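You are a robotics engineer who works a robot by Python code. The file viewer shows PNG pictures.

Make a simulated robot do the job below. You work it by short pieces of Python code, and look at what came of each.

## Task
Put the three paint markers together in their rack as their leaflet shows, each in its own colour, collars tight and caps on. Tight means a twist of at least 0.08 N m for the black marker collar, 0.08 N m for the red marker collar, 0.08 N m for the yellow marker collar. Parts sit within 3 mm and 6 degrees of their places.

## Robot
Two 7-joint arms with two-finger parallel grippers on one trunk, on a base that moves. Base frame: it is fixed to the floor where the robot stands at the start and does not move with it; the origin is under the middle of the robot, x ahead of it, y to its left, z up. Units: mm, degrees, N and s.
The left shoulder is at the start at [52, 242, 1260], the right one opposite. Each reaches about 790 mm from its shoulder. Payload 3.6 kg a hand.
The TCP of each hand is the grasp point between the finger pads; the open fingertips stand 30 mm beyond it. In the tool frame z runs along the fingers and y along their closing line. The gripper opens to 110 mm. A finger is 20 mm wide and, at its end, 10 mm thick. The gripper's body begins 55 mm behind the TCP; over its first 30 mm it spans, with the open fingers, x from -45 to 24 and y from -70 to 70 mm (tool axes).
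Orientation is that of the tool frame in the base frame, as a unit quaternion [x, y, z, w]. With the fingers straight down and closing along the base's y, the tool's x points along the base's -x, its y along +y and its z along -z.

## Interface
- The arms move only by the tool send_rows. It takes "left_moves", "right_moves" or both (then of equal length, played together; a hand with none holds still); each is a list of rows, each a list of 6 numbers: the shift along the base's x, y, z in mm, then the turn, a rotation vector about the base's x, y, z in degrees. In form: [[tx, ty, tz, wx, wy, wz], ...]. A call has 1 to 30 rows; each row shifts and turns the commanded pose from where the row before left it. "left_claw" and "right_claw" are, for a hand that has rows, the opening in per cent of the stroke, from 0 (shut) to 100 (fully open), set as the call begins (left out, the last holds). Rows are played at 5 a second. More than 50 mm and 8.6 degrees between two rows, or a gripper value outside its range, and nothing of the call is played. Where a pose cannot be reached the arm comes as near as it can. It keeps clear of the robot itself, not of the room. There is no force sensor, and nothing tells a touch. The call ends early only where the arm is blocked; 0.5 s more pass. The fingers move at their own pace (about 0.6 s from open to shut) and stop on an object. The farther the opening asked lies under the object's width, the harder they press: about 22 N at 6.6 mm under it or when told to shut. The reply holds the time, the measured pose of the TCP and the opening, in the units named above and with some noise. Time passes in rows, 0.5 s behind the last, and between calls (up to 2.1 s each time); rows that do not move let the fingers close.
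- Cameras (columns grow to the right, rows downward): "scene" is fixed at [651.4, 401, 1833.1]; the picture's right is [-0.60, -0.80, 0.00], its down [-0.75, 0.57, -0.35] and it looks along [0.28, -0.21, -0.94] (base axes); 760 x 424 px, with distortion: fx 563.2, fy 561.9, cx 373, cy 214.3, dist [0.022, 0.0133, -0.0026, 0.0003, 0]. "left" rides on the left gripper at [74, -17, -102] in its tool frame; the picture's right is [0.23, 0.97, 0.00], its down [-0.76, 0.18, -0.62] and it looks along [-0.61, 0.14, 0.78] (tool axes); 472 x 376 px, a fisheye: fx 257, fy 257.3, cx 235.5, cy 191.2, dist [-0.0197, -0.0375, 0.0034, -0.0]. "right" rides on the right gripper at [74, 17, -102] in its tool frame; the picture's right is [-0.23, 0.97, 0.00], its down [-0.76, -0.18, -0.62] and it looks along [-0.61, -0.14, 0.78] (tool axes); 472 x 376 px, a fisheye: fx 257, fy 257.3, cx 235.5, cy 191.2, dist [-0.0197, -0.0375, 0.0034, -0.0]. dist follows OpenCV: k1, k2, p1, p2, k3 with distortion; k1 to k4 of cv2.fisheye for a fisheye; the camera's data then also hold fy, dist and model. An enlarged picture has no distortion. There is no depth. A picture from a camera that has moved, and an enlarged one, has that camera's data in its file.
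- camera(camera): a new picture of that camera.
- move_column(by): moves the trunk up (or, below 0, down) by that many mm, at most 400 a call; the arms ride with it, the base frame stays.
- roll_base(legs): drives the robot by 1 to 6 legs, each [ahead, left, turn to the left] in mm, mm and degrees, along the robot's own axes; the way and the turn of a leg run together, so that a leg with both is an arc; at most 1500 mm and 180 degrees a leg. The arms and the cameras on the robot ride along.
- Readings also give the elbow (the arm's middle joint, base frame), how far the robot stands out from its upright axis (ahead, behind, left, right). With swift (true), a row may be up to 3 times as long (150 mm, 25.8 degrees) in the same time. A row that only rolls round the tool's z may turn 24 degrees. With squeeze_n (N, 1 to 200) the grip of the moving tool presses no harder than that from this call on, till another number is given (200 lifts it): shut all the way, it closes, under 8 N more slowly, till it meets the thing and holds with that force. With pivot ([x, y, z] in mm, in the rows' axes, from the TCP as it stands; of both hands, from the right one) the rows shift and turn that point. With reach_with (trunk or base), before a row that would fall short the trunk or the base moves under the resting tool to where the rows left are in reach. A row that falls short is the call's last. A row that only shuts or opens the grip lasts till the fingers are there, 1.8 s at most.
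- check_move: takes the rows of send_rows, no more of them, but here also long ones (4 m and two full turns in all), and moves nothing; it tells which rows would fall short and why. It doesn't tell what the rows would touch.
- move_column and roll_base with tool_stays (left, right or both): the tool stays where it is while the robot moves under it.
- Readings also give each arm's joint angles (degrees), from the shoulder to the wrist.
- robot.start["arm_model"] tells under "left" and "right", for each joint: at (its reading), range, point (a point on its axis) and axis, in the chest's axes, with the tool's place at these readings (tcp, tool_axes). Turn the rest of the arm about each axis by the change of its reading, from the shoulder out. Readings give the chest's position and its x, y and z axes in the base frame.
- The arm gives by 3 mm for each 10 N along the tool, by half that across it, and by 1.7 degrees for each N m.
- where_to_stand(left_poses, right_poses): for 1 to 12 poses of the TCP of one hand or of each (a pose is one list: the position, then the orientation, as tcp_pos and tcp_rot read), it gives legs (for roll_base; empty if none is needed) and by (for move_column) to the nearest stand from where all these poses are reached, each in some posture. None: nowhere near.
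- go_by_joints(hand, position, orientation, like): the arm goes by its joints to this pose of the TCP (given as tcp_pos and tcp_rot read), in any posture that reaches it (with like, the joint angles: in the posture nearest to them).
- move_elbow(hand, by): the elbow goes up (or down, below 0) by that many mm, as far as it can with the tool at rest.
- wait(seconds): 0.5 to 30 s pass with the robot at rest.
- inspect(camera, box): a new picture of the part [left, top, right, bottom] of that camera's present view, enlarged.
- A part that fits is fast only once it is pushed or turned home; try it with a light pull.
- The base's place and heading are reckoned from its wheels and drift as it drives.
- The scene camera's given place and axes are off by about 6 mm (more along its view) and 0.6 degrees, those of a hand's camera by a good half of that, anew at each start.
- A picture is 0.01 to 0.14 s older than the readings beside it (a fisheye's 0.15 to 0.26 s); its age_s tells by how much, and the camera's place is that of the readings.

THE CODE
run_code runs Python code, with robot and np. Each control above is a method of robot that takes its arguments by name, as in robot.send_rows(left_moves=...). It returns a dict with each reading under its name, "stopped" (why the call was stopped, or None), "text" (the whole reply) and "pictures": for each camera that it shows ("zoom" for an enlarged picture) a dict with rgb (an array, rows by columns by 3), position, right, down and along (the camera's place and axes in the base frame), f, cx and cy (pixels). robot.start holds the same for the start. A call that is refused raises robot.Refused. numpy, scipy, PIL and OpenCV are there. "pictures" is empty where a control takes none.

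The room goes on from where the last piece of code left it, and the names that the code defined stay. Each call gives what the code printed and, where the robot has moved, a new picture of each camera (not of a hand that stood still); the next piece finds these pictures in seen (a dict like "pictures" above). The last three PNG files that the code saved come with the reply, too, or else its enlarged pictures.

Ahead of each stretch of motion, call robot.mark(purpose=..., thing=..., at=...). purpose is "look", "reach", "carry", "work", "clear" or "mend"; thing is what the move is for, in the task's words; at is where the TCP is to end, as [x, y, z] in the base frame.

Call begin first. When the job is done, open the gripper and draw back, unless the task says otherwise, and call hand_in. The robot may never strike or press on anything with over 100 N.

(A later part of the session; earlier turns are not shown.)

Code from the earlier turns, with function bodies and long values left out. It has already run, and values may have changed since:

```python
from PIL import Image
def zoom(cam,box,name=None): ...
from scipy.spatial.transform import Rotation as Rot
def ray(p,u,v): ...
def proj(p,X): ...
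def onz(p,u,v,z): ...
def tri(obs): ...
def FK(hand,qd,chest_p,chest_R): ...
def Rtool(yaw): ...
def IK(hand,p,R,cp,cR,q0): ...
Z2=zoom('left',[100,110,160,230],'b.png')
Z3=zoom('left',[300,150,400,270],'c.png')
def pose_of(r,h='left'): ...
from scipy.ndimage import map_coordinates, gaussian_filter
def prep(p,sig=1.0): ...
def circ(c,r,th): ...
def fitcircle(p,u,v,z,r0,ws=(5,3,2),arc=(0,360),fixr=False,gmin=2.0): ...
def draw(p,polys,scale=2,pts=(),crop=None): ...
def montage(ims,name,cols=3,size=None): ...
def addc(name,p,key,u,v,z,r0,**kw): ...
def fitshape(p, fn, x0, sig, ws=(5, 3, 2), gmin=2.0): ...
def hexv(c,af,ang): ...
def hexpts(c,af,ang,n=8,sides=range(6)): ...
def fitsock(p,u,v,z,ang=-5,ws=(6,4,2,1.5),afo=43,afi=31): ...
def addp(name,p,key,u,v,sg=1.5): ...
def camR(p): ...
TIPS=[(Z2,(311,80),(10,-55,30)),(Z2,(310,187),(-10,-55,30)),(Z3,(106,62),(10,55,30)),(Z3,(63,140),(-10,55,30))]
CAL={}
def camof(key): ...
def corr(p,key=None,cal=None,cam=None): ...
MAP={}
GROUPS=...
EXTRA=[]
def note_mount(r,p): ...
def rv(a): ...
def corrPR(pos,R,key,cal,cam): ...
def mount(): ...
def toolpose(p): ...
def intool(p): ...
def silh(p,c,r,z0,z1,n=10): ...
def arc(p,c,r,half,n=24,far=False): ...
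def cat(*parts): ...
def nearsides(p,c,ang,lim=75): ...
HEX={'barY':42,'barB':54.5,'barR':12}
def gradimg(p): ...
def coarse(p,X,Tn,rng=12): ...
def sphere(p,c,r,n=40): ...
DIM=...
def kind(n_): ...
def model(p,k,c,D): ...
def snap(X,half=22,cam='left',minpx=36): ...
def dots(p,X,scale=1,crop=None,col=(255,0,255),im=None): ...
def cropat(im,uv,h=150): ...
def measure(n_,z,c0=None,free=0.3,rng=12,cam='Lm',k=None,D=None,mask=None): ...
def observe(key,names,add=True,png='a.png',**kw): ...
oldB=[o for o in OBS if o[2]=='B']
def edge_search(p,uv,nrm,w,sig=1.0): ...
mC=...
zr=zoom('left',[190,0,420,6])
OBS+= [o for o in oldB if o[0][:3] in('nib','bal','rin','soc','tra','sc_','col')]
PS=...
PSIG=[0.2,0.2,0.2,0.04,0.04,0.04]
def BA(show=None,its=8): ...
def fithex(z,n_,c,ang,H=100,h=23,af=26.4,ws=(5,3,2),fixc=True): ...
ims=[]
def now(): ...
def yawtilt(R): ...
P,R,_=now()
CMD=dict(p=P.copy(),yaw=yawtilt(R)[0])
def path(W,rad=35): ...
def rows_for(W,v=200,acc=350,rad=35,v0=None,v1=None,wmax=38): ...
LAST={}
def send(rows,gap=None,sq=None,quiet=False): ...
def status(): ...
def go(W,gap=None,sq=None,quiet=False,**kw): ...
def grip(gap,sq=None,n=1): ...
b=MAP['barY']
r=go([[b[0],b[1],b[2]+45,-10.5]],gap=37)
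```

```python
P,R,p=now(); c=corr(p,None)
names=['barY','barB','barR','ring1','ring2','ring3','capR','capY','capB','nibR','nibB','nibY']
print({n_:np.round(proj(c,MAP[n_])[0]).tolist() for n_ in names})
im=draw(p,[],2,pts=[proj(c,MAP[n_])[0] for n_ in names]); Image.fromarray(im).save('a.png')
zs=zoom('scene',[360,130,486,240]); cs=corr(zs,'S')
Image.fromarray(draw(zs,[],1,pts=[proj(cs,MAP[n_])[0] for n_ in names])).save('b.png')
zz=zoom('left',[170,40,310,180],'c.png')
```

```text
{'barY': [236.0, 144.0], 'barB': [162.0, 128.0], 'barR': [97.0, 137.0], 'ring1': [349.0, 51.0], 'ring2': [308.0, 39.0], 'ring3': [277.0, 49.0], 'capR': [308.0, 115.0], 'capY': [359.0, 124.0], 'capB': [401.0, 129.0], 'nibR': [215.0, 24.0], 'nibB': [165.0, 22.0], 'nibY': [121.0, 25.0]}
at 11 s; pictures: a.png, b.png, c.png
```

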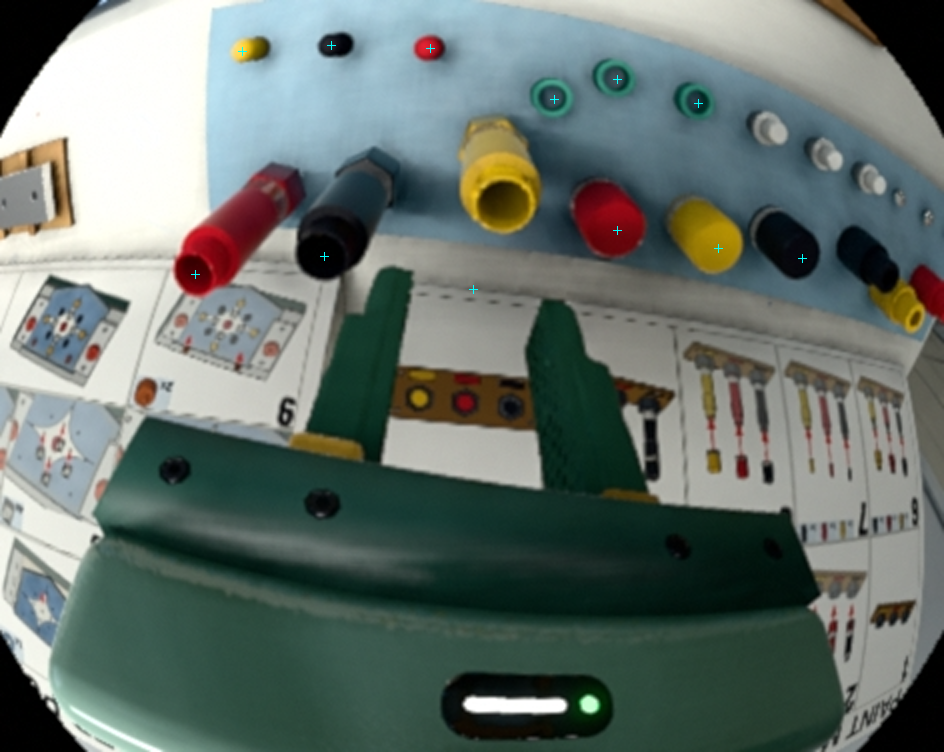

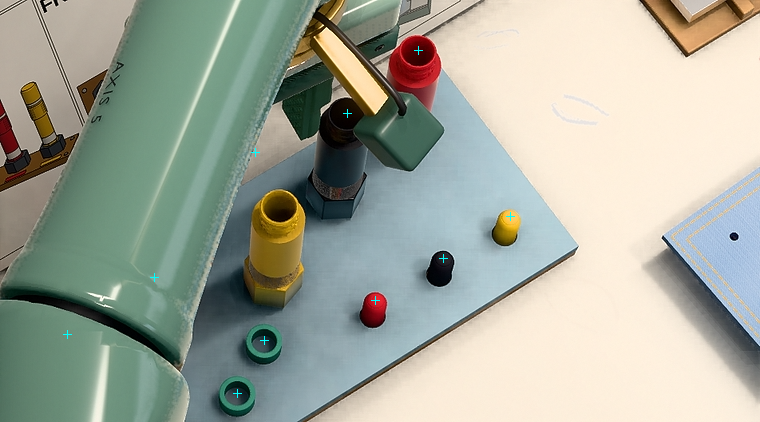

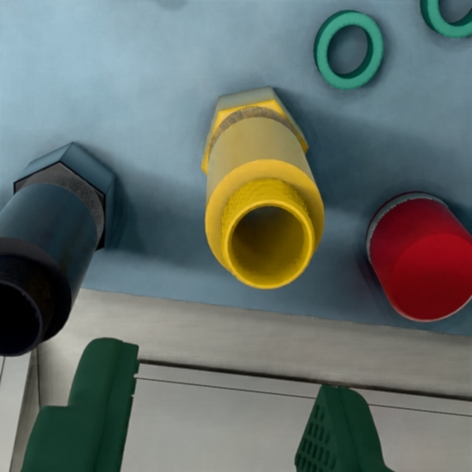

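```python
MAP['barY2']=onz(corr(zz,None),268,246,MAP['barY'][2]); print(MAP['barY2'])
GROUPS[1].append('barY2')
DIM['bar']=[8.1,9.0,13.0,14.6]
mD=observe('D',['barY2','barB','barR','ring1','ring2','ring3','capR','capY','capB','colB','valve2','valve3'],free=0.5,rng=16)
zs2=zoom('scene',[372,160,430,220]); m=measure('barY2',zs2,cam='S',rng=14,free=0.5); print(m['d'],m['D'],m['res']); OBS.append(['barY2',zs2,'S',*m['uv'],0.8])
Image.fromarray(m['im']).save('b.png')
BA(show=['Lm','C','D','bar','sock','ring1'])
```

```text
[957.84 109.61 888.82]
barY2 d [-0.14 -0.02] D [ 8.25  9.07 13.01 13.93] res 0.16 n 114/118
barB d [ 0.32 -0.53] D [ 8.25  8.88 12.96 14.06] res 0.22 n 115/118
barR d [ 0.33 -0.65] D [ 8.23  8.78 12.9  14.36] res 0.18 n 101/118
ring1 d [-0.16 -0.09] D [9.2  6.46] res 0.14 n 88/88
ring2 d [-0.09 -0.2 ] D [9.2  6.49] res 0.15 n 88/88
ring3 d [-0.03 -0.37] D [9.18 6.48] res 0.09 n 88/88
capR d [ 0.05 -0.26] D [14.25] res 0.21 n 64/64
capY d [-0.05 -0.29] D [14.2] res 0.25 n 64/64
capB d [-0.1  -0.24] D [13.97] res 0.33 n 63/64
colB d [-0.22  0.09] D [ 6.2  10.83] res 0.20 n 85/88
valve2 d [-0.11  0.29] D [ 9.29  5.87 12.41] res 0.20 n 64/64
valve3 d [-0.07  0.17] D [ 9.22  5.9  11.  ] res 0.15 n 60/64
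[-0.11  0.07  0.  ] [ 8.37  8.54 12.98 15.47] 0.3062997096001392
rms 0.38 its 2
Lm [-0.73 -1.7   0.38  0.26  0.07 -0.06] [0.5  0.44 0.7  0.13 0.15 0.15]
C [ 0.01 -0.07  0.09 -0.01  0.    0.02] 
D [-0.01  0.1  -0.08  0.01 -0.   -0.01] 
barB [975.51  53.78 890.2 ] [0.62 0.42 1.1 ]
barR [980.77   4.96 890.2 ] [0.69 0.6  1.09]
barY [986.02 101.54 890.19] [0.63 0.35 1.1 ]
barY2 [957.23 109.62 890.2 ] [0.54 0.34 1.09]
ring1 [922.24 204.8  799.93] [0.66 0.6  1.31]
sockB [799.57 306.05 812.44] [0.91 1.02 1.33]
sockR [793.92 236.52 812.45] [0.78 0.87 1.33]
sockY [788.22 166.97 812.47] [0.7  0.78 1.32]
at 11 s; pictures: a.png, b.png
```

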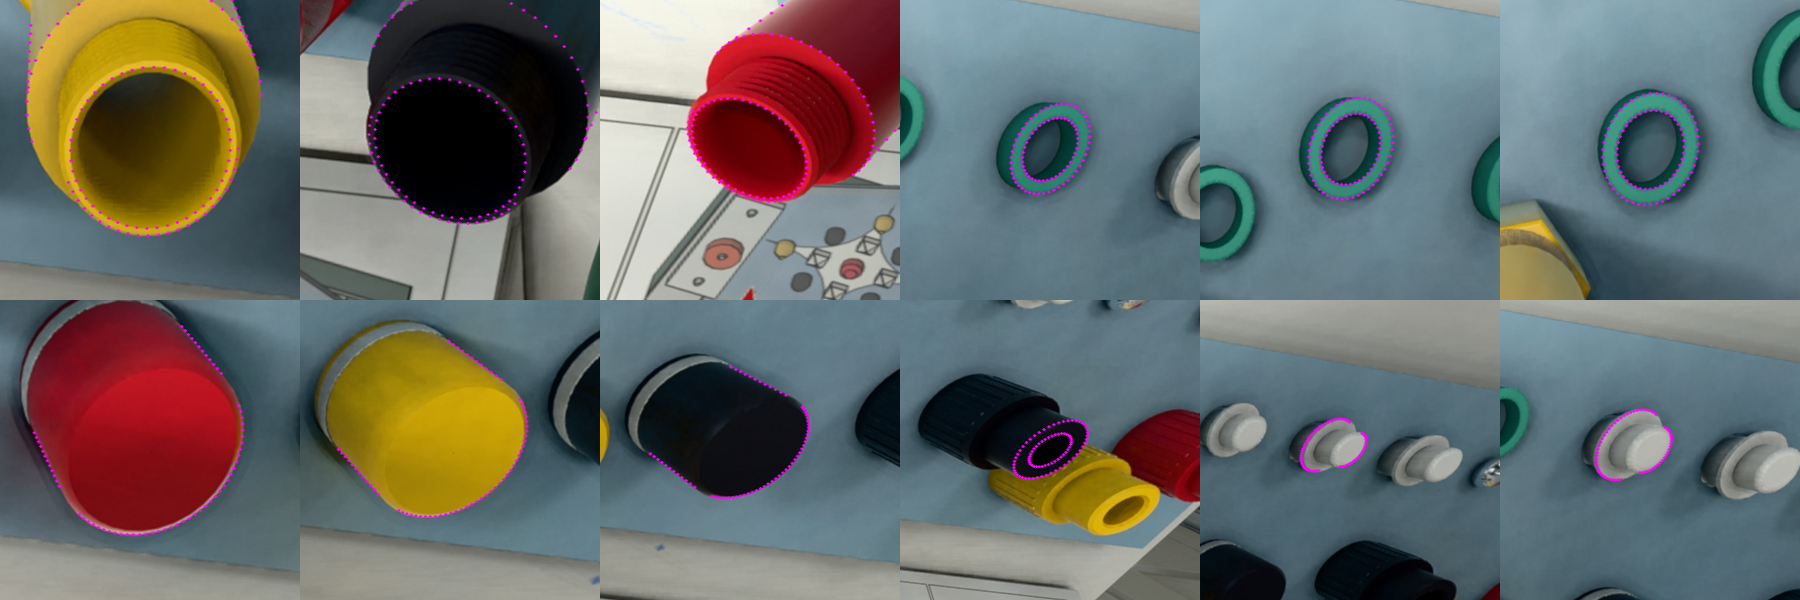

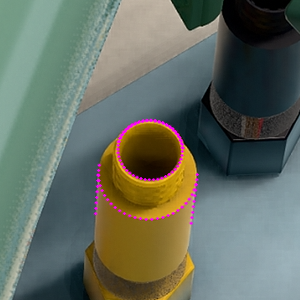

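```python
DIM['bar']=[8.25,9.0,13.0,14.0]
ims=[]
for n_,a0 in [('barY2',43),('barB',55),('barR',12)]:
    z=snap(MAP[n_]-[0,0,80]); x,im=fithex(z,n_,MAP[n_],a0,H=100,h=24,af=26); ims.append(im)
montage(ims,'a.png')
P,R,p=now()
zf1=zoom('left',[170,120,230,180]); zf2=zoom('left',[245,135,305,195])
ims=[]
for z,sg in [(zf1,-1),(zf2,1)]:
    c=intool(z); y=sg*18.5
    ims.append(draw(z,[proj(c,[[10,y,0],[10,y,30],[-10,y,30],[-10,y,0]])],1.5))
montage(ims,'b.png',cols=2)
```

```text
barY2 [ 95.89  26.35  43.21  73.65 957.26 109.35] 0.09197404886848082 48
barB [ 99.91  25.41  55.21  76.68 975.47  53.42] 0.5227547749063808 45
barR [ 98.4   25.96  11.78  73.46 980.71   4.9 ] 0.17606226608337366 32
at 11 s; pictures: a.png, b.png
```

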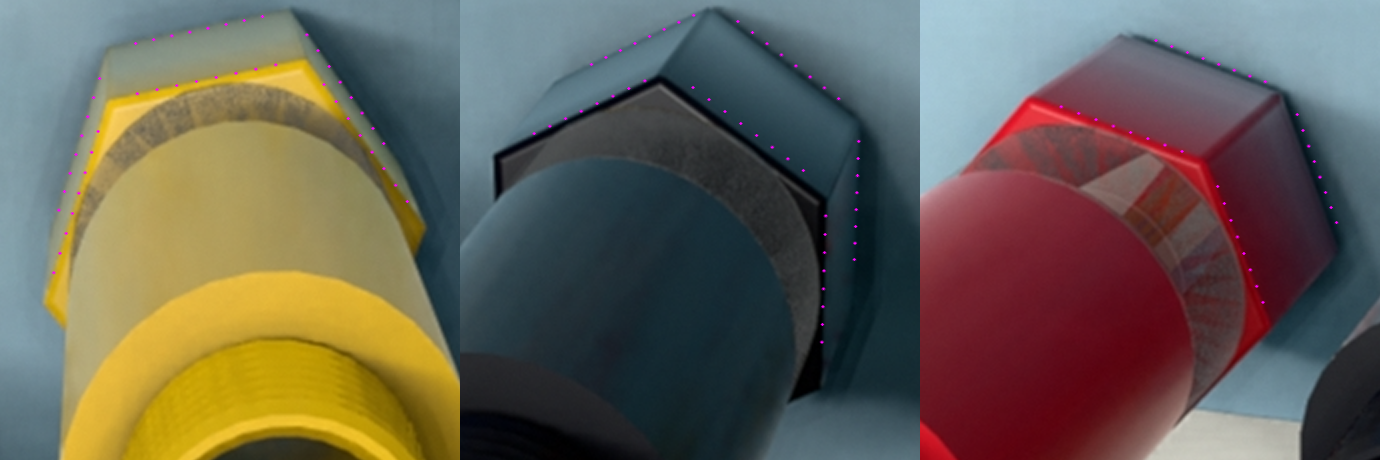

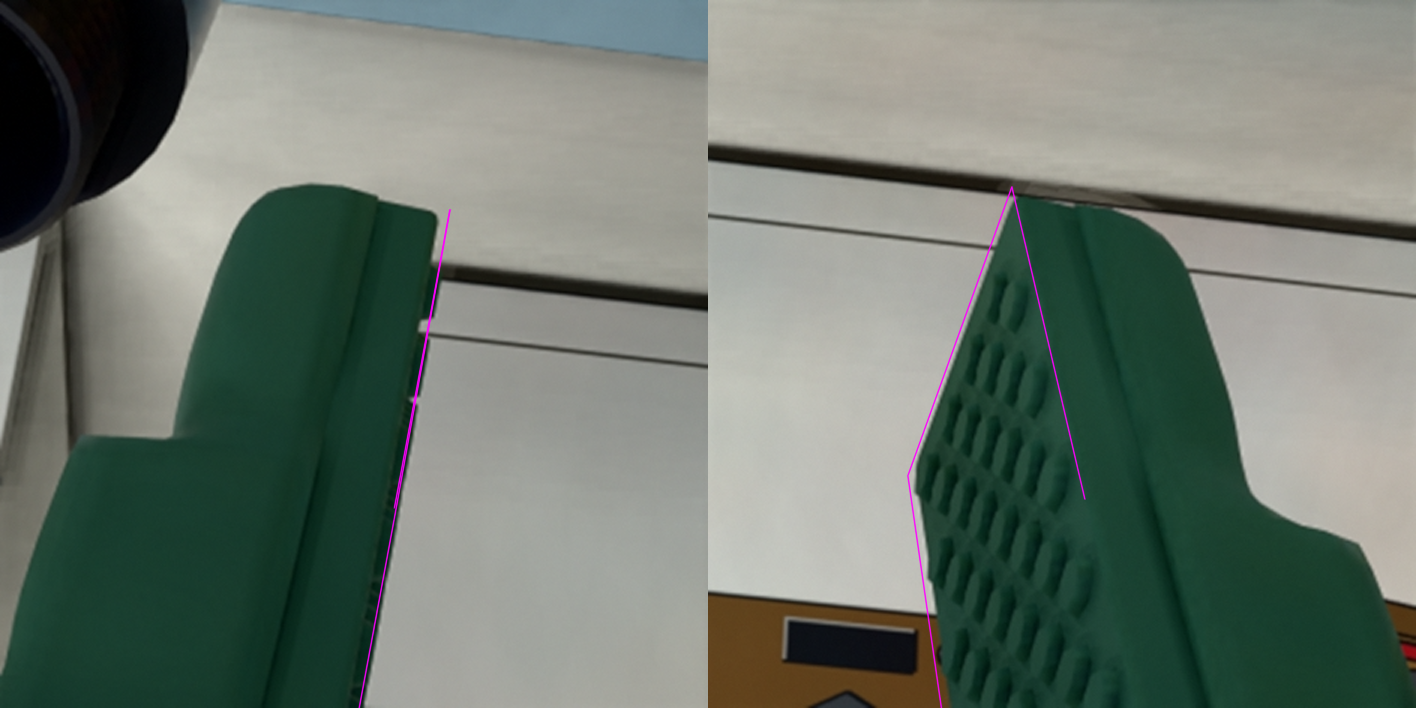

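```python
TIPS=[(Z2,(311,80),(10,-55.5,30)),(Z2,(310,187),(-10,-55.5,30)),(Z3,(106,62),(10,55.5,30)),(Z3,(63,140),(-10,55.5,30)),
      (zf1,(292,140.7),(10,-19,30)),(zf2,(204,130.7),(10,19,30)),(zf2,(138.7,313),(-10,19,30))]
BA(show=['Lm','bar','sock'])
def gom(W,gap=None,sq=None,level=True,quiet=False,**kw):
    # waypoints in measured coordinates: present servo offset and tilt are taken out
    P,R,_=now(); y,t=yawtilt(R); off=np.r_[P-CMD['p'],(y-CMD['yaw']+180)%360-180]
    rows=rows_for([np.array(w,float)-off for w in W],**kw)
    if level:
        k=min(len(rows),3)
        for i in range(k): rows[i][3]=float(-t[0]/k); rows[i][4]=float(-t[1]/k)
    return send(rows,gap,sq,quiet)
b=MAP['barY2']
robot.mark(purpose='reach',thing='yellow marker barrel',at=[b[0],b[1],b[2]-15])
r=gom([[b[0],b[1],b[2]+40,-10.5],[b[0],b[1],b[2]-15,-10.5]],rad=12,v=120)
def inhand(n_,c0,k=None,**kw):
    z=snap(c0); m=measure(n_,z,c0=c0,k=k,**kw); P,R=toolpose(z); print(n_,'C',m['C'],'d',m['d'],'D',m['D'],'res %.2f'%m['res'],'tool',R.T@(m['C']-P)); m['z']=z; return m
zz=zoom('left',[150,70,320,240],'a.png')
```

```text
rms 0.37 its 2
Lm [-0.62 -1.63 -0.94  0.24  0.05 -0.04] [0.4  0.38 0.58 0.13 0.15 0.14]
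barB [974.76  53.81 891.33] [0.56 0.35 1.03]
barR [979.99   4.99 891.33] [0.63 0.55 1.03]
barY [985.3  101.56 891.32] [0.57 0.27 1.03]
barY2 [956.51 109.66 891.32] [0.47 0.25 1.03]
sockB [799.03 306.15 813.52] [0.82 0.95 1.28]
sockR [793.33 236.63 813.53] [0.7  0.79 1.28]
sockY [787.59 167.09 813.54] [0.63 0.7  1.27]
t 13.0 P [956.83 110.85 875.78] P-cmd [-0.09  1.21 -0.  ] yaw -10.50 (0.01) tilt [0.03 0.32] gap 37.0 j7 83.5 read-P [ 0.67 -0.75  0.62]
at 13 s; pictures: scene, left, a.png
```

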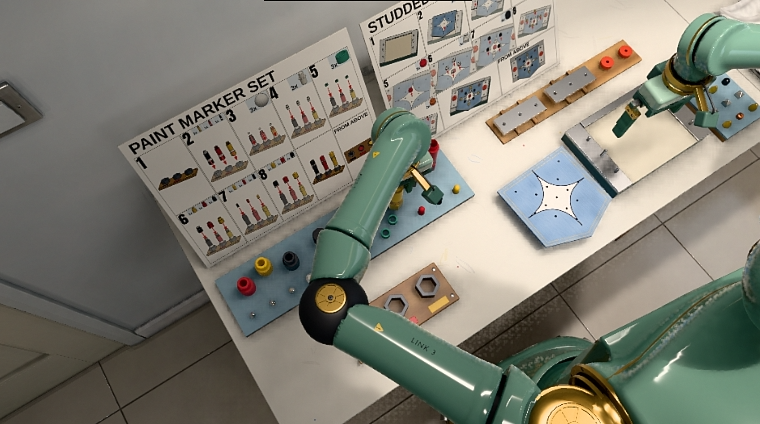

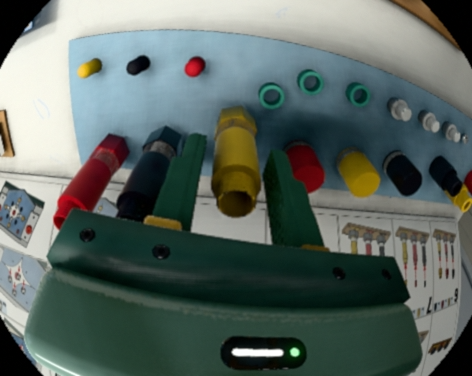

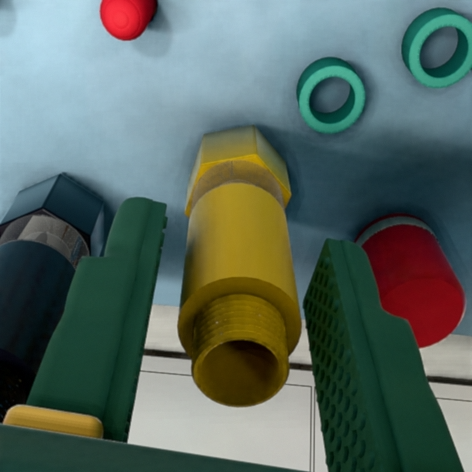

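```python
def settle(t=0.5,quiet=False):
    LAST['r']=robot.wait(seconds=t)
    if not quiet: return status()
settle()
mE=observe('E',['barY2','ring1','ring2','ring3','capY','capB','valve3'],free=0.5,rng=14)
BA(show=['Lm','C','D','E','bar','sock','ring1'])
P,R,p=now(); print(R.T@(MAP['barY2']-P))
```

```text
t 13.5 P [956.8  110.81 876.03] P-cmd [-0.13  1.17  0.25] yaw -10.52 (-0.01) tilt [0.02 0.28] gap 37.0 j7 83.5 read-P [ 0.7  -0.71  0.57]
barY2 d [-0.81  1.07] D [ 8.25  8.7  12.95 13.71] res 0.47 n 65/118
ring1 d [0.19 0.85] D [9.14 6.4 ] res 0.14 n 88/88
ring2 d [0.17 1.  ] D [9.12 6.4 ] res 0.12 n 88/88
ring3 d [0.18 1.17] D [9.13 6.42] res 0.10 n 88/88
capY d [-0.52  0.44] D [13.97] res 0.28 n 57/64
capB d [-0.48  0.07] D [13.83] res 0.32 n 58/64
valve3 d [0.11 0.4 ] D [ 9.09  5.88 10.66] res 0.11 n 59/64
rms 0.40 its 3
Lm [-1.09 -1.94 -0.93  0.13  0.19  0.15] [0.37 0.34 0.58 0.11 0.14 0.13]
C [-0.    0.    0.12  0.    0.01  0.02] 
D [ 0.08  0.36 -0.28  0.03 -0.01 -0.02] 
E [-0.07 -0.36  0.16 -0.02  0.   -0.01] 
barB [975.39  53.84 889.68] [0.45 0.25 0.7 ]
barR [980.52   4.78 889.68] [0.53 0.37 0.7 ]
barY [986.11 101.87 889.67] [0.45 0.23 0.7 ]
barY2 [957.12 110.18 889.67] [0.4  0.2  0.68]
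ring1 [922.12 206.02 800.43] [0.51 0.44 0.97]
sockB [799.2  307.93 812.69] [0.73 0.79 1.02]
sockR [793.4  238.12 812.69] [0.6  0.68 1.02]
sockY [787.56 168.34 812.69] [0.52 0.62 1.02]
[ -0.37  -0.57 -13.65]
at 14 s; pictures: scene, a.png
```

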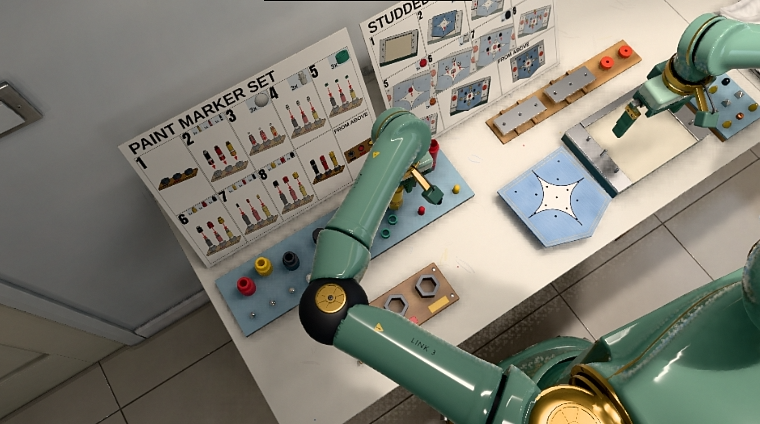

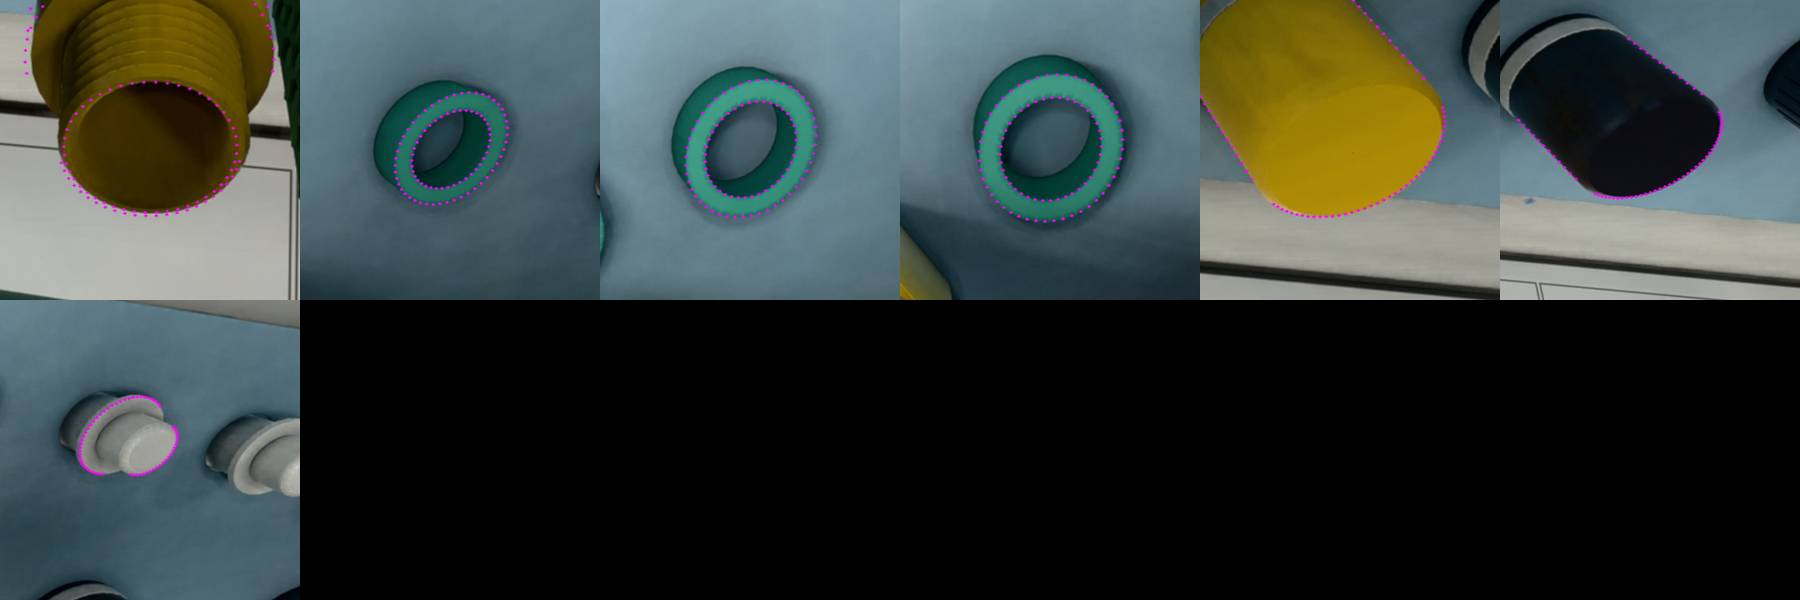

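```python
PSIG=[0.6,0.6,0.6,0.1,0.1,0.1]
BA(show=['Lm','C','D','E','bar','sock','ring1'])
r=grip(0)
zb=zoom('left',[180,95,295,225])
def held_bar(z,x0,fixdims=True,ws=(8,5,3,2)):
    # barrel in the tool frame (rotated so that z is up): x,y,ztop,hex angle,tilt x,tilt y,H
    P,R=toolpose(z); F=R@np.diag([-1,1,-1.]); c=corr(z,None)
    p=dict(c,position=F.T@(c['position']-P),right=F.T@c['right'],down=F.T@c['down'],along=F.T@c['along'])
    sides=nearsides(p,x0[:3],x0[3],70)
    def fn(x):
        o=np.zeros(3); pp=dict(position=p['position']-x[:3])
        X,Tn=cat(arc(pp,o,8.25,60,14),arc(pp,o-[0,0,.5],9.2,70,20,far=True),arc(pp,o-[0,0,x[8]],13,95,24),silh(pp,o,13,-17,-60,12),
                 hexpts(o-[0,0,x[6]],26,x[3],sides=sides),hexpts(o-[0,0,x[7]],26,x[3],sides=sides))
        Rt=rv(np.array([x[4],x[5],0])); return X@Rt.T+x[:3],Tn@Rt.T
    x,res,nn=fitshape(p,fn,x0,[1,1,1,2,.5,.5,1.5,1.5,.5],ws=ws)
    print('held',x,'res %.2f'%res,nn); return x,dots(p,fn(x)[0],2)
P,R,_=now(); F=R@np.diag([-1,1,-1.]); c0=F.T@(MAP['barY2']-P); print(c0)
hb,im=held_bar(zb,np.r_[c0[0],0,c0[2],43.2+10.5,0,0,97,73.5,14]); Image.fromarray(im).save('a.png')
```

```text
rms 0.37 its 2
Lm [-0.86 -1.74 -0.91  0.2   0.13  0.  ] [0.43 0.41 0.58 0.15 0.16 0.14]
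C [0.12 0.15 0.07 0.03 0.01 0.04] 
D [ 0.15  0.45 -0.5   0.05 -0.01 -0.01] 
E [-0.25 -0.51  0.44 -0.04  0.   -0.01] 
barB [975.41  54.   889.88] [0.66 0.48 0.97]
barR [980.66   4.95 889.88] [0.74 0.64 0.97]
barY [986.04 101.99 889.87] [0.67 0.42 0.97]
barY2 [957.05 110.17 889.88] [0.59 0.4  0.96]
ring1 [921.89 205.89 800.02] [0.67 0.66 1.37]
sockB [798.71 307.57 812.43] [0.89 1.06 1.38]
sockR [793.03 237.75 812.44] [0.78 0.87 1.37]
sockY [787.32 167.95 812.45] [0.72 0.76 1.37]
t 14.1 P [956.65 111.35 876.29] P-cmd [-0.28  1.71  0.51] yaw -10.52 (-0.01) tilt [0.04 0.31] gap 24.1 j7 83.5 read-P [-0.75 -1.05  0.81]
[ 0.53 -1.09 13.59]
held [ 0.9   0.37 12.5  53.61 -0.47  0.04 98.1  71.86 14.06] res 0.28 92
at 14 s; pictures: scene, left, a.png
```

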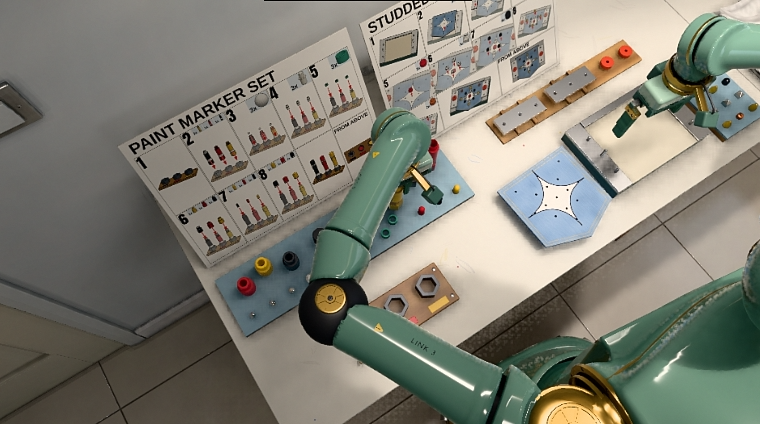

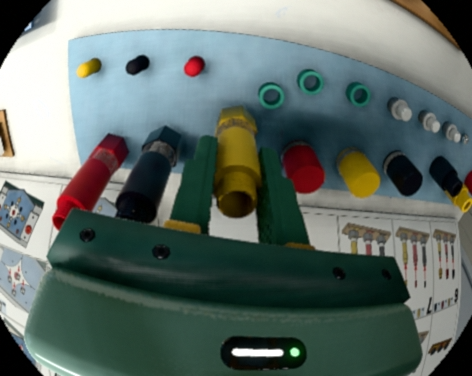

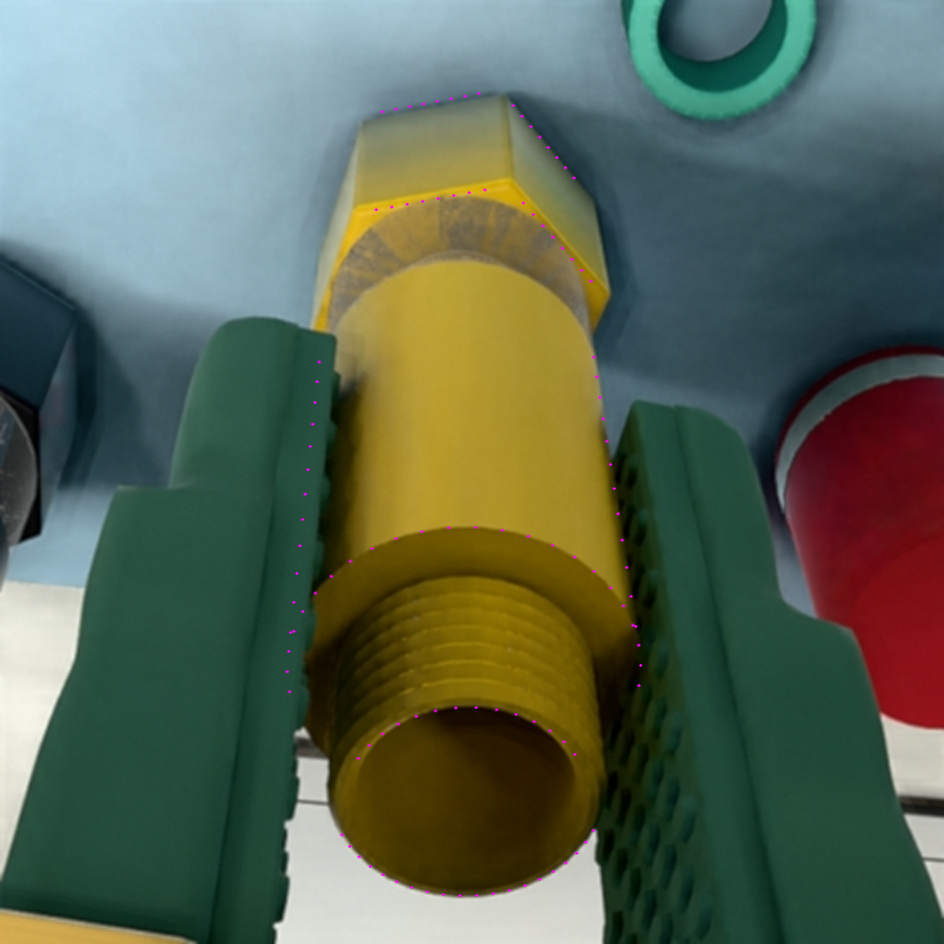

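```python
for n_ in ['ring1','ring2','ring3']:
    z=snap(MAP[n_]); zE=mE[n_]['z']
    z2=dict(z,position=zE['position'],right=zE['right'],down=zE['down'],along=zE['along'])
    print(n_,'own pose',measure(n_,z,free=.1)['C'],'old pose',measure(n_,z2,free=.1)['C'],'old picture',measure(n_,zE,free=.1)['C'])
print(z['position'],zE['position'])
print(LAST['r']['text'])
```

```text
ring1 own pose [922.05 206.22 800.02] old pose [922.17 205.49 800.02] old picture [922.08 206.36 800.02]
ring2 own pose [918.56 164.46 800.02] old pose [918.69 163.81 800.02] old picture [918.59 164.56 800.02]
ring3 own pose [932.41 136.38 800.02] old pose [932.52 135.78 800.02] old picture [932.46 136.45 800.02]
[881.7 107.8 978.6] [881.8 107.3 978.3]
time: 14.1
left_tcp_pos: [955.9, 110.3, 877.1]
left_tcp_rot: [0.092, 0.996, 0.0, -0.003]
left_finger_gap: 24.1
left_joint angles: [94.8, 40.7, -91.1, 90.1, 116.9, -102.2, 83.5]
left_elbow: [800.0, 350.3, 1099.9]
right_tcp_pos: [770.9, -325.0, 942.0]
right_tcp_rot: [0.109, 0.994, 0.0, 0.0]
right_finger_gap: 109.8
right_joint angles: [102.4, 54.2, -90.4, 114.7, 125.9, -109.7, 95.8]
right_elbow: [555.3, -519.0, 1129.7]
left joints allow a turn about the tool's z of: [270.0, -110.0]
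trunk travel left (down, up): [-246.0, 517.0]
robot x, y, heading: [367.1, 14.1, -12.6]
stands out: [607.0, 296.0, 489.0, 542.0]
chest position: [439.4, -3.1, 1131.8]
chest axes: [[0.956, -0.2135, -0.2011], [0.2179, 0.976, 0.0], [0.1963, -0.0438, 0.9796]]
at 14 s; pictures: 201_zoom.png, 203_zoom.png, 205_zoom.png
```

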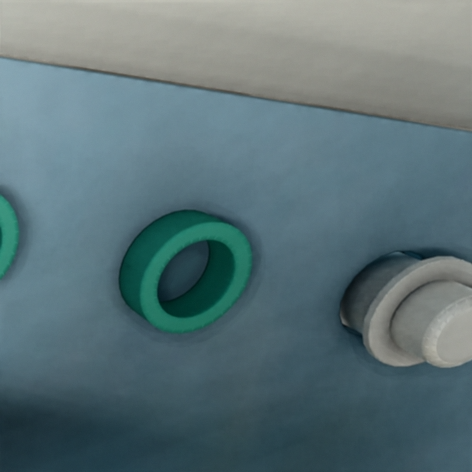

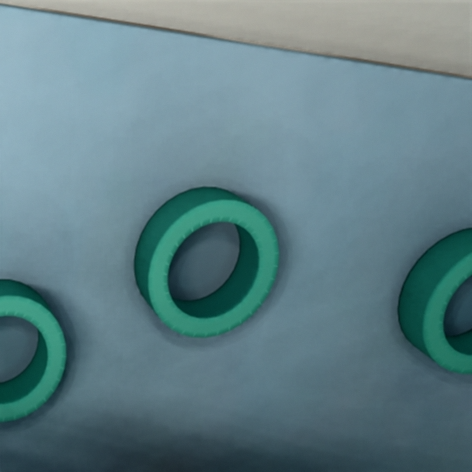

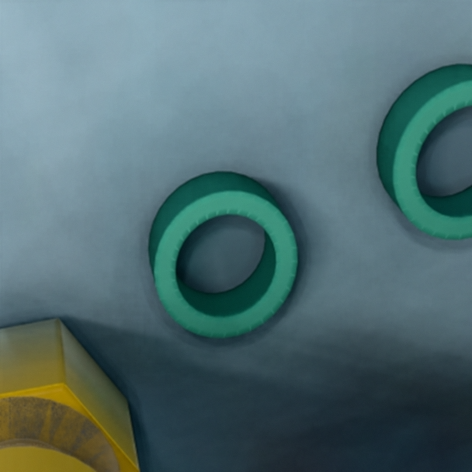

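```python
PSIG=[0.15,0.15,0.15,0.03,0.03,0.03]; PS['D']=[1,1,1,.2,.2,.2]
BA(show=['Lm','C','D','E','bar','sock','ring1'])
sk=MAP['sockY']; yaw=55.4-hb[3]
robot.mark(purpose='carry',thing='yellow marker barrel',at=[sk[0],sk[1],sk[2]+64])
P,R,_=now()
r=gom([[P[0],P[1],935,-10.5],[sk[0]-0.9,sk[1],935,yaw],[sk[0]-0.9,sk[1],sk[2]+93,yaw]],rad=[35,22],v=180,quiet=True)
settle()
zb=zoom('left',[180,65,310,225],'a.png')
```

```text
rms 0.39 its 2
Lm [-1.38 -1.88 -0.89  0.15  0.31  0.1 ] [0.36 0.31 0.58 0.1  0.13 0.13]
C [ 0.03  0.11 -0.01  0.02 -0.    0.01] 
D [ 0.14  0.73 -0.64  0.03 -0.03 -0.05] 
E [-0.03 -0.13  0.03 -0.01  0.   -0.01] 
barB [975.47  54.19 889.54] [0.49 0.25 0.71]
barR [980.66   5.21 889.54] [0.56 0.36 0.71]
barY [986.17 102.15 889.53] [0.46 0.24 0.71]
barY2 [957.15 110.41 889.54] [0.44 0.19 0.69]
ring1 [922.02 206.35 800.18] [0.5  0.43 0.95]
sockB [798.85 308.03 812.61] [0.73 0.76 0.98]
sockR [793.17 238.19 812.6 ] [0.58 0.66 0.98]
sockY [787.46 168.4  812.61] [0.49 0.61 0.98]
t 17.0 P [786.7  167.04 906.46] P-cmd [-0.14  0.35  1.37] yaw 1.69 (-0.11) tilt [ 0.38 -0.02] gap 24.1 j7 118.7 read-P [0.6  0.86 0.74]
at 17 s; pictures: scene, left, a.png
```

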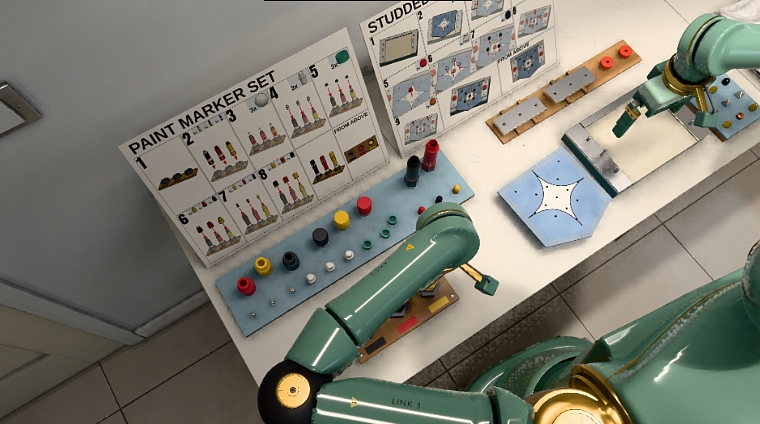

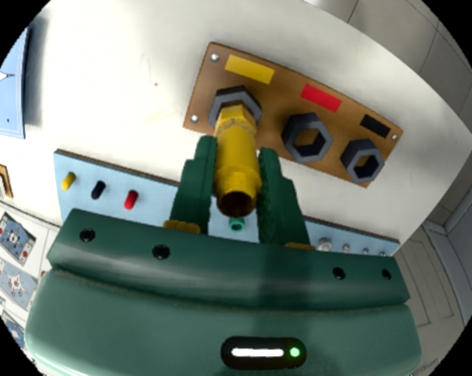

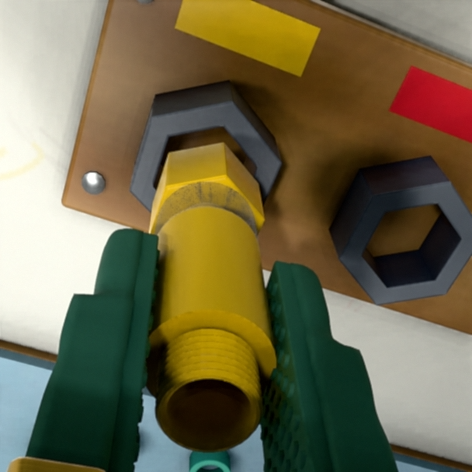

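```python
DIM['sock']=[39.8,27.4,-4.65]
mF=observe('F',['sockR','sockB'],free=0.3,png=None)
z=snap(MAP['sockY'],half=30); m=measure('sockY',z,free=0.3,mask=lambda X:X[:,0]<MAP['sockY'][0]+2); print(m['d'],m['D'],m['res'],m['n'],m['N']); OBS.append(['sockY',z,'F',*m['uv'],1.0])
# screws as extra points
zs_=zoom('left',[170,35,250,135])
BA(show=['Lm','C','D','E','F','bar','sock','ring1'])
hb,im=held_bar(zb,hb)
p=corr(z,None); P,R=toolpose(z); F=R@np.diag([-1,1,-1.])
foot=P+F@(hb[:3]+rv(np.array([hb[4],hb[5],0]))@[0,0,-hb[6]]); print('foot',foot,'sock',MAP['sockY'],'hex',hb[3]+yawtilt(R)[0])
im2=draw(z,[proj(p,hexv(MAP['sockY'],27.4,-4.65)),proj(p,hexv(MAP['sockY'],39.8,-4.65)),proj(p,hexv(foot,26,hb[3]+yawtilt(R)[0]))],2)
montage([im,im2],'a.png',cols=2)
```

```text
sockR d [-0.24 -0.91] D [40.09 27.36 -4.64] res 0.15 n 94/96
sockB d [-0.18 -0.97] D [40.25 27.37 -4.7 ] res 0.25 n 96/96
[-0.4  -0.94  0.  ] [40.   27.36 -4.73] 0.249218619226257 49 53
rms 0.39 its 2
Lm [-1.64 -1.91 -0.8   0.14  0.43 -0.06] [0.32 0.29 0.58 0.09 0.11 0.09]
C [ 0.01  0.1  -0.03  0.01  0.    0.01] 
D [ 0.18  0.79 -0.63  0.02 -0.02 -0.05] 
E [-0.02 -0.17  0.02 -0.02  0.   -0.01] 
F [ 0.    0.06  0.02  0.01 -0.    0.01] 
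barB [975.75  54.19 889.45] [0.44 0.25 0.67]
barR [981.12   5.21 889.45] [0.47 0.33 0.67]
barY [986.28 102.18 889.44] [0.44 0.23 0.67]
barY2 [957.23 110.36 889.46] [0.43 0.19 0.66]
ring1 [921.77 206.13 800.12] [0.46 0.35 0.78]
sockB [798.3  307.37 812.37] [0.55 0.47 0.71]
sockR [792.83 237.5  812.37] [0.46 0.35 0.71]
sockY [787.26 167.61 812.36] [0.4  0.29 0.71]
held [ 1.2   0.12 12.07 54.36 -0.3   0.25 96.53 71.48 14.15] res 0.33 109
foot [787.52 167.25 822.  ] sock [787.26 167.61 812.36] hex 56.048117437859254
at 17 s; pictures: a.png
```

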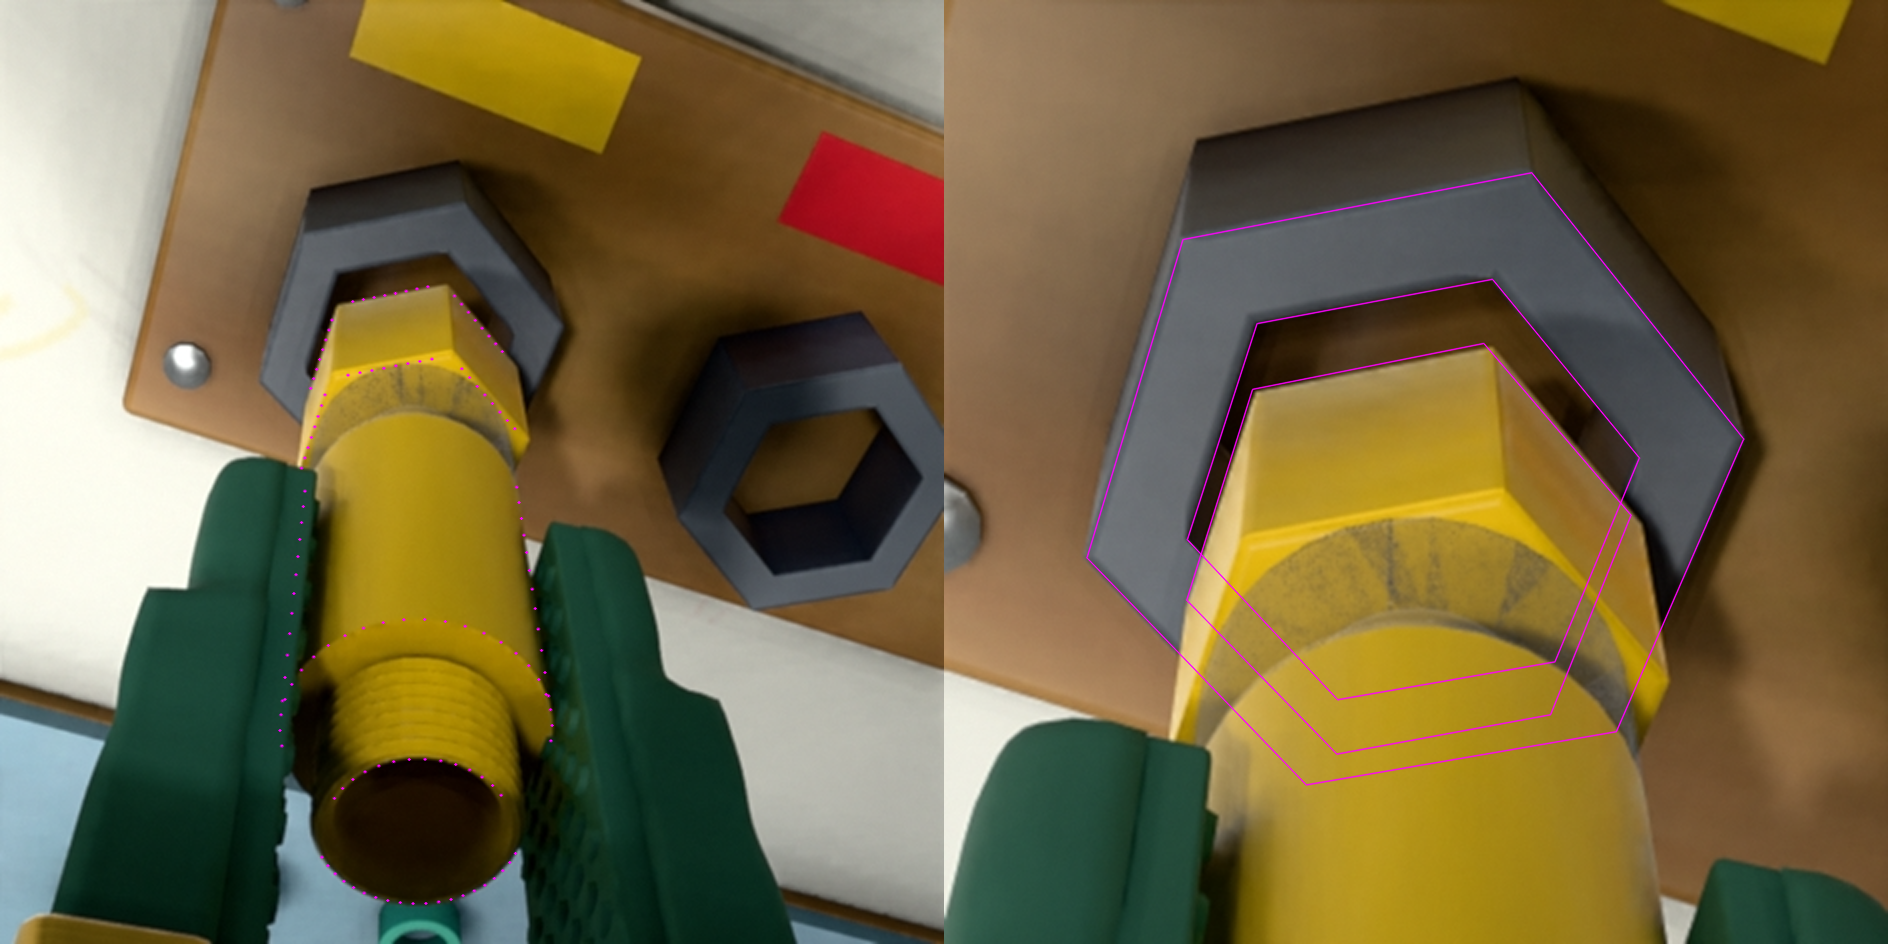

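```python
FL=np.diag([-1,1,-1.])
def ptw(ref):
    P,R,_=now(); return P+R@FL@np.array(ref,float)
def rel(dx,v=40,dyaw=0,gap=None,sq=None,lat_first=False,wait=True,acc=200):
    # short straight move of the commanded pose
    W=[[*(CMD['p']+dx),CMD['yaw']+dyaw]]
    if lat_first: W=[[*(CMD['p']+[dx[0],dx[1],max(dx[2],-1.0) if dx[2]<0 else 0]),CMD['yaw']+dyaw]]+W
    rows=rows_for(W,v=v,acc=acc,rad=0.5)
    if lat_first:
        dz0=max(dx[2],-1.0) if dx[2]<0 else 0
        rows=[[float(dx[0]),float(dx[1]),float(dz0),0,0,float(dyaw)]]+(rows_for([[*(CMD['p']+[0,0,dx[2]-dz0]),CMD['yaw']]],v=v,acc=acc) if abs(dx[2]-dz0)>0.01 else [])
    send(rows,gap,sq,quiet=True)
    if wait: return settle()
    return status()
ref=np.array([1.1,hb[1]-0.45,hb[2]-97.7]); print(ptw(ref))
sk=MAP['sockY']
e=sk+[0,0,2.5]-ptw(ref); print('e',e)
rel(e,dyaw=-0.5)
print('foot-sock',ptw(ref)-sk)
```

```text
[787.85 167.31 820.83]
e [-0.59  0.3  -5.97]
t 18.3 P [785.14 167.79 900.81] P-cmd [-1.11  0.8   1.69] yaw 1.34 (0.04) tilt [ 0.15 -0.21] gap 24.1 j7 118.2 read-P [ 0.76 -0.69  0.09]
foot-sock [-0.7   0.1   2.83]
at 18 s; pictures: scene, left
```

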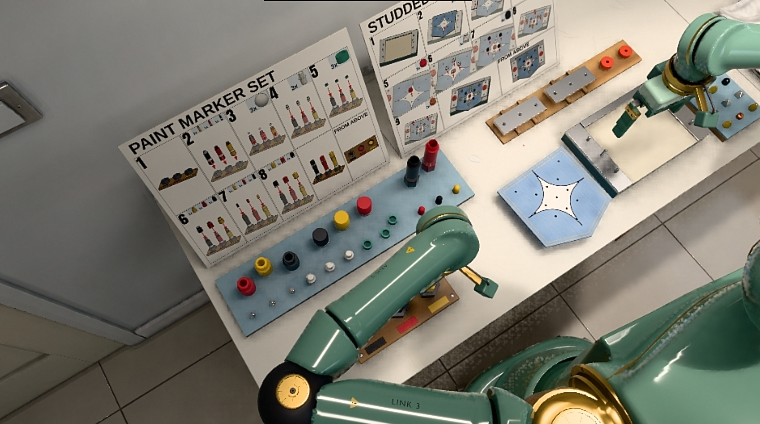

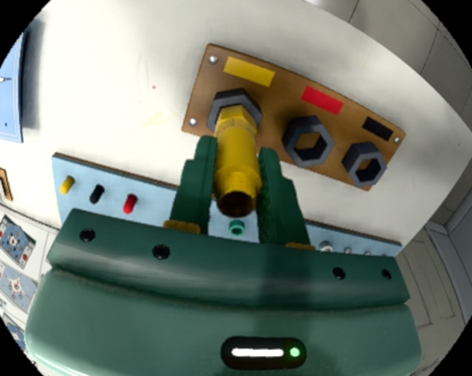

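```python
print(LAST['r']['left_joint angles'],LAST['r']['left_elbow'])
e=sk+[0,0,1.5]-ptw(ref); print('e',e)
rel(e)
print(LAST['r']['left_joint angles'],LAST['r']['left_elbow'])
print('foot-sock',ptw(ref)-sk)
z=snap(MAP['sockY'],half=30); m=measure('sockY',z,free=0.1,mask=lambda X:X[:,0]<MAP['sockY'][0]+2); print(m['d'])
p=corr(z,None); P,R=toolpose(z)
Image.fromarray(draw(z,[proj(p,hexv(MAP['sockY'],27.4,-4.65)),proj(p,hexv(ptw(ref),26,hb[3]+yawtilt(R)[0]))],1.5)).save('a.png')
```

```text
[101.6, 62.8, -98.6, 135.3, 115.2, -101.5, 118.2] [732.7, 448.2, 1124.6]
e [ 0.7  -0.1  -1.33]
t 19.3 P [787.33 166.72 899.76] P-cmd [ 0.38 -0.17  1.96] yaw 1.41 (0.12) tilt [ 0.17 -0.16] gap 24.1 j7 118.0 read-P [-1.13  1.48 -0.96]
[101.3, 62.6, -98.6, 135.0, 114.9, -101.3, 118.0] [734.5, 448.9, 1125.6]
foot-sock [ 1.41 -0.94  1.77]
[ 0.79 -0.47  0.  ]
at 19 s; pictures: scene, a.png
```

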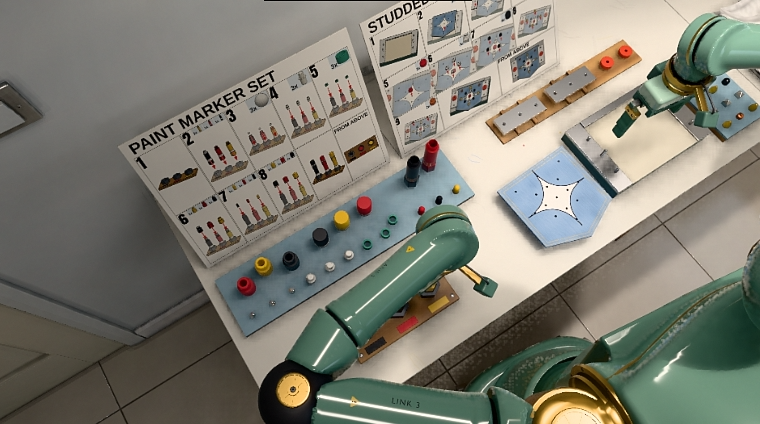

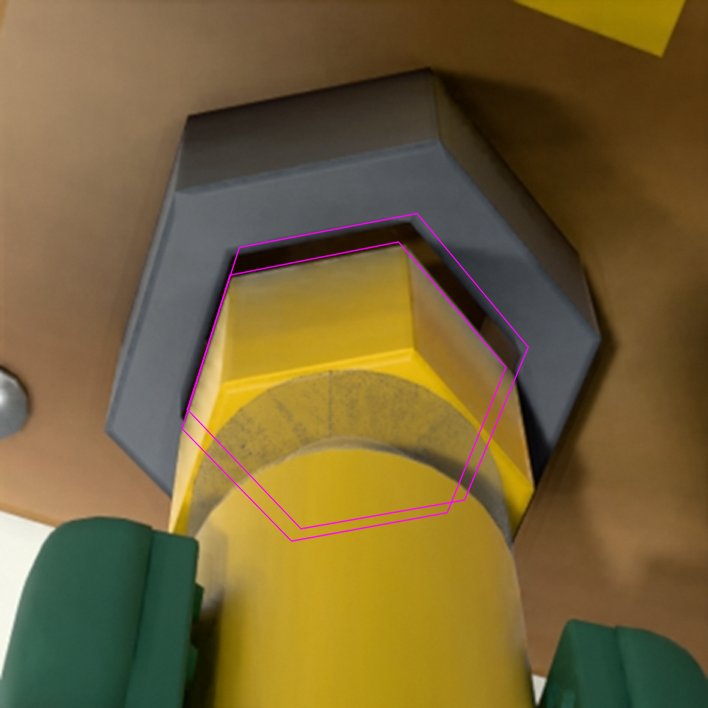

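```python
def vis_err(names=('sockR','sockB')):
    out=[]
    for n_ in names:
        z=snap(MAP[n_],half=30); out.append(measure(n_,z,free=0.05)['d'][:2])
    return np.array(out),z
for i in range(5):
    P,R,p=now(); e,z=vis_err()
    print('rep',P,yawtilt(R)[1],'vis d',e.ravel(),'true-cmd',P[:2]-e[0]-CMD['p'][:2],'age',p['age_s'],LAST['r']['chest position'],LAST['r']['left_tcp_pos'],LAST['r']['left_joint angles'])
    if i<4: settle(quiet=True)
Image.fromarray(z['rgb'][::4,::4]).save('a.png')
```

```text
rep [787.33 166.72 899.76] [ 0.17 -0.16] vis d [ 0.82 -0.19  0.86  0.17] true-cmd [-0.44  0.02] age 0.214 [439.3, -3.0, 1131.8] [786.2, 168.2, 898.8] [101.3, 62.6, -98.6, 135.0, 114.9, -101.3, 118.0]
rep [787.34 166.84 899.76] [ 0.17 -0.16] vis d [ 0.77 -0.12  0.84  0.26] true-cmd [-0.39  0.07] age 0.223 [439.3, -3.0, 1131.8] [786.3, 168.2, 898.8] [101.3, 62.6, -98.6, 135.0, 114.9, -101.3, 118.0]
rep [787.34 166.84 899.76] [ 0.17 -0.16] vis d [ 0.77 -0.13  0.83  0.25] true-cmd [-0.38  0.07] age 0.233 [439.3, -3.0, 1131.8] [786.3, 168.3, 898.8] [101.3, 62.6, -98.6, 135.0, 114.9, -101.3, 118.0]
rep [787.33 166.84 899.76] [ 0.18 -0.16] vis d [ 0.76 -0.11  0.83  0.27] true-cmd [-0.38  0.06] age 0.208 [439.3, -3.0, 1131.8] [786.3, 168.2, 898.8] [101.3, 62.6, -98.6, 135.0, 114.9, -101.3, 118.0]
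rep [787.33 166.73 899.76] [ 0.18 -0.16] vis d [ 0.77 -0.21  0.84  0.17] true-cmd [-0.38  0.05] age 0.218 [439.3, -3.0, 1131.8] [786.3, 168.2, 898.8] [101.3, 62.6, -98.6, 135.0, 114.9, -101.3, 118.0]
at 21 s; pictures: scene, a.png
```

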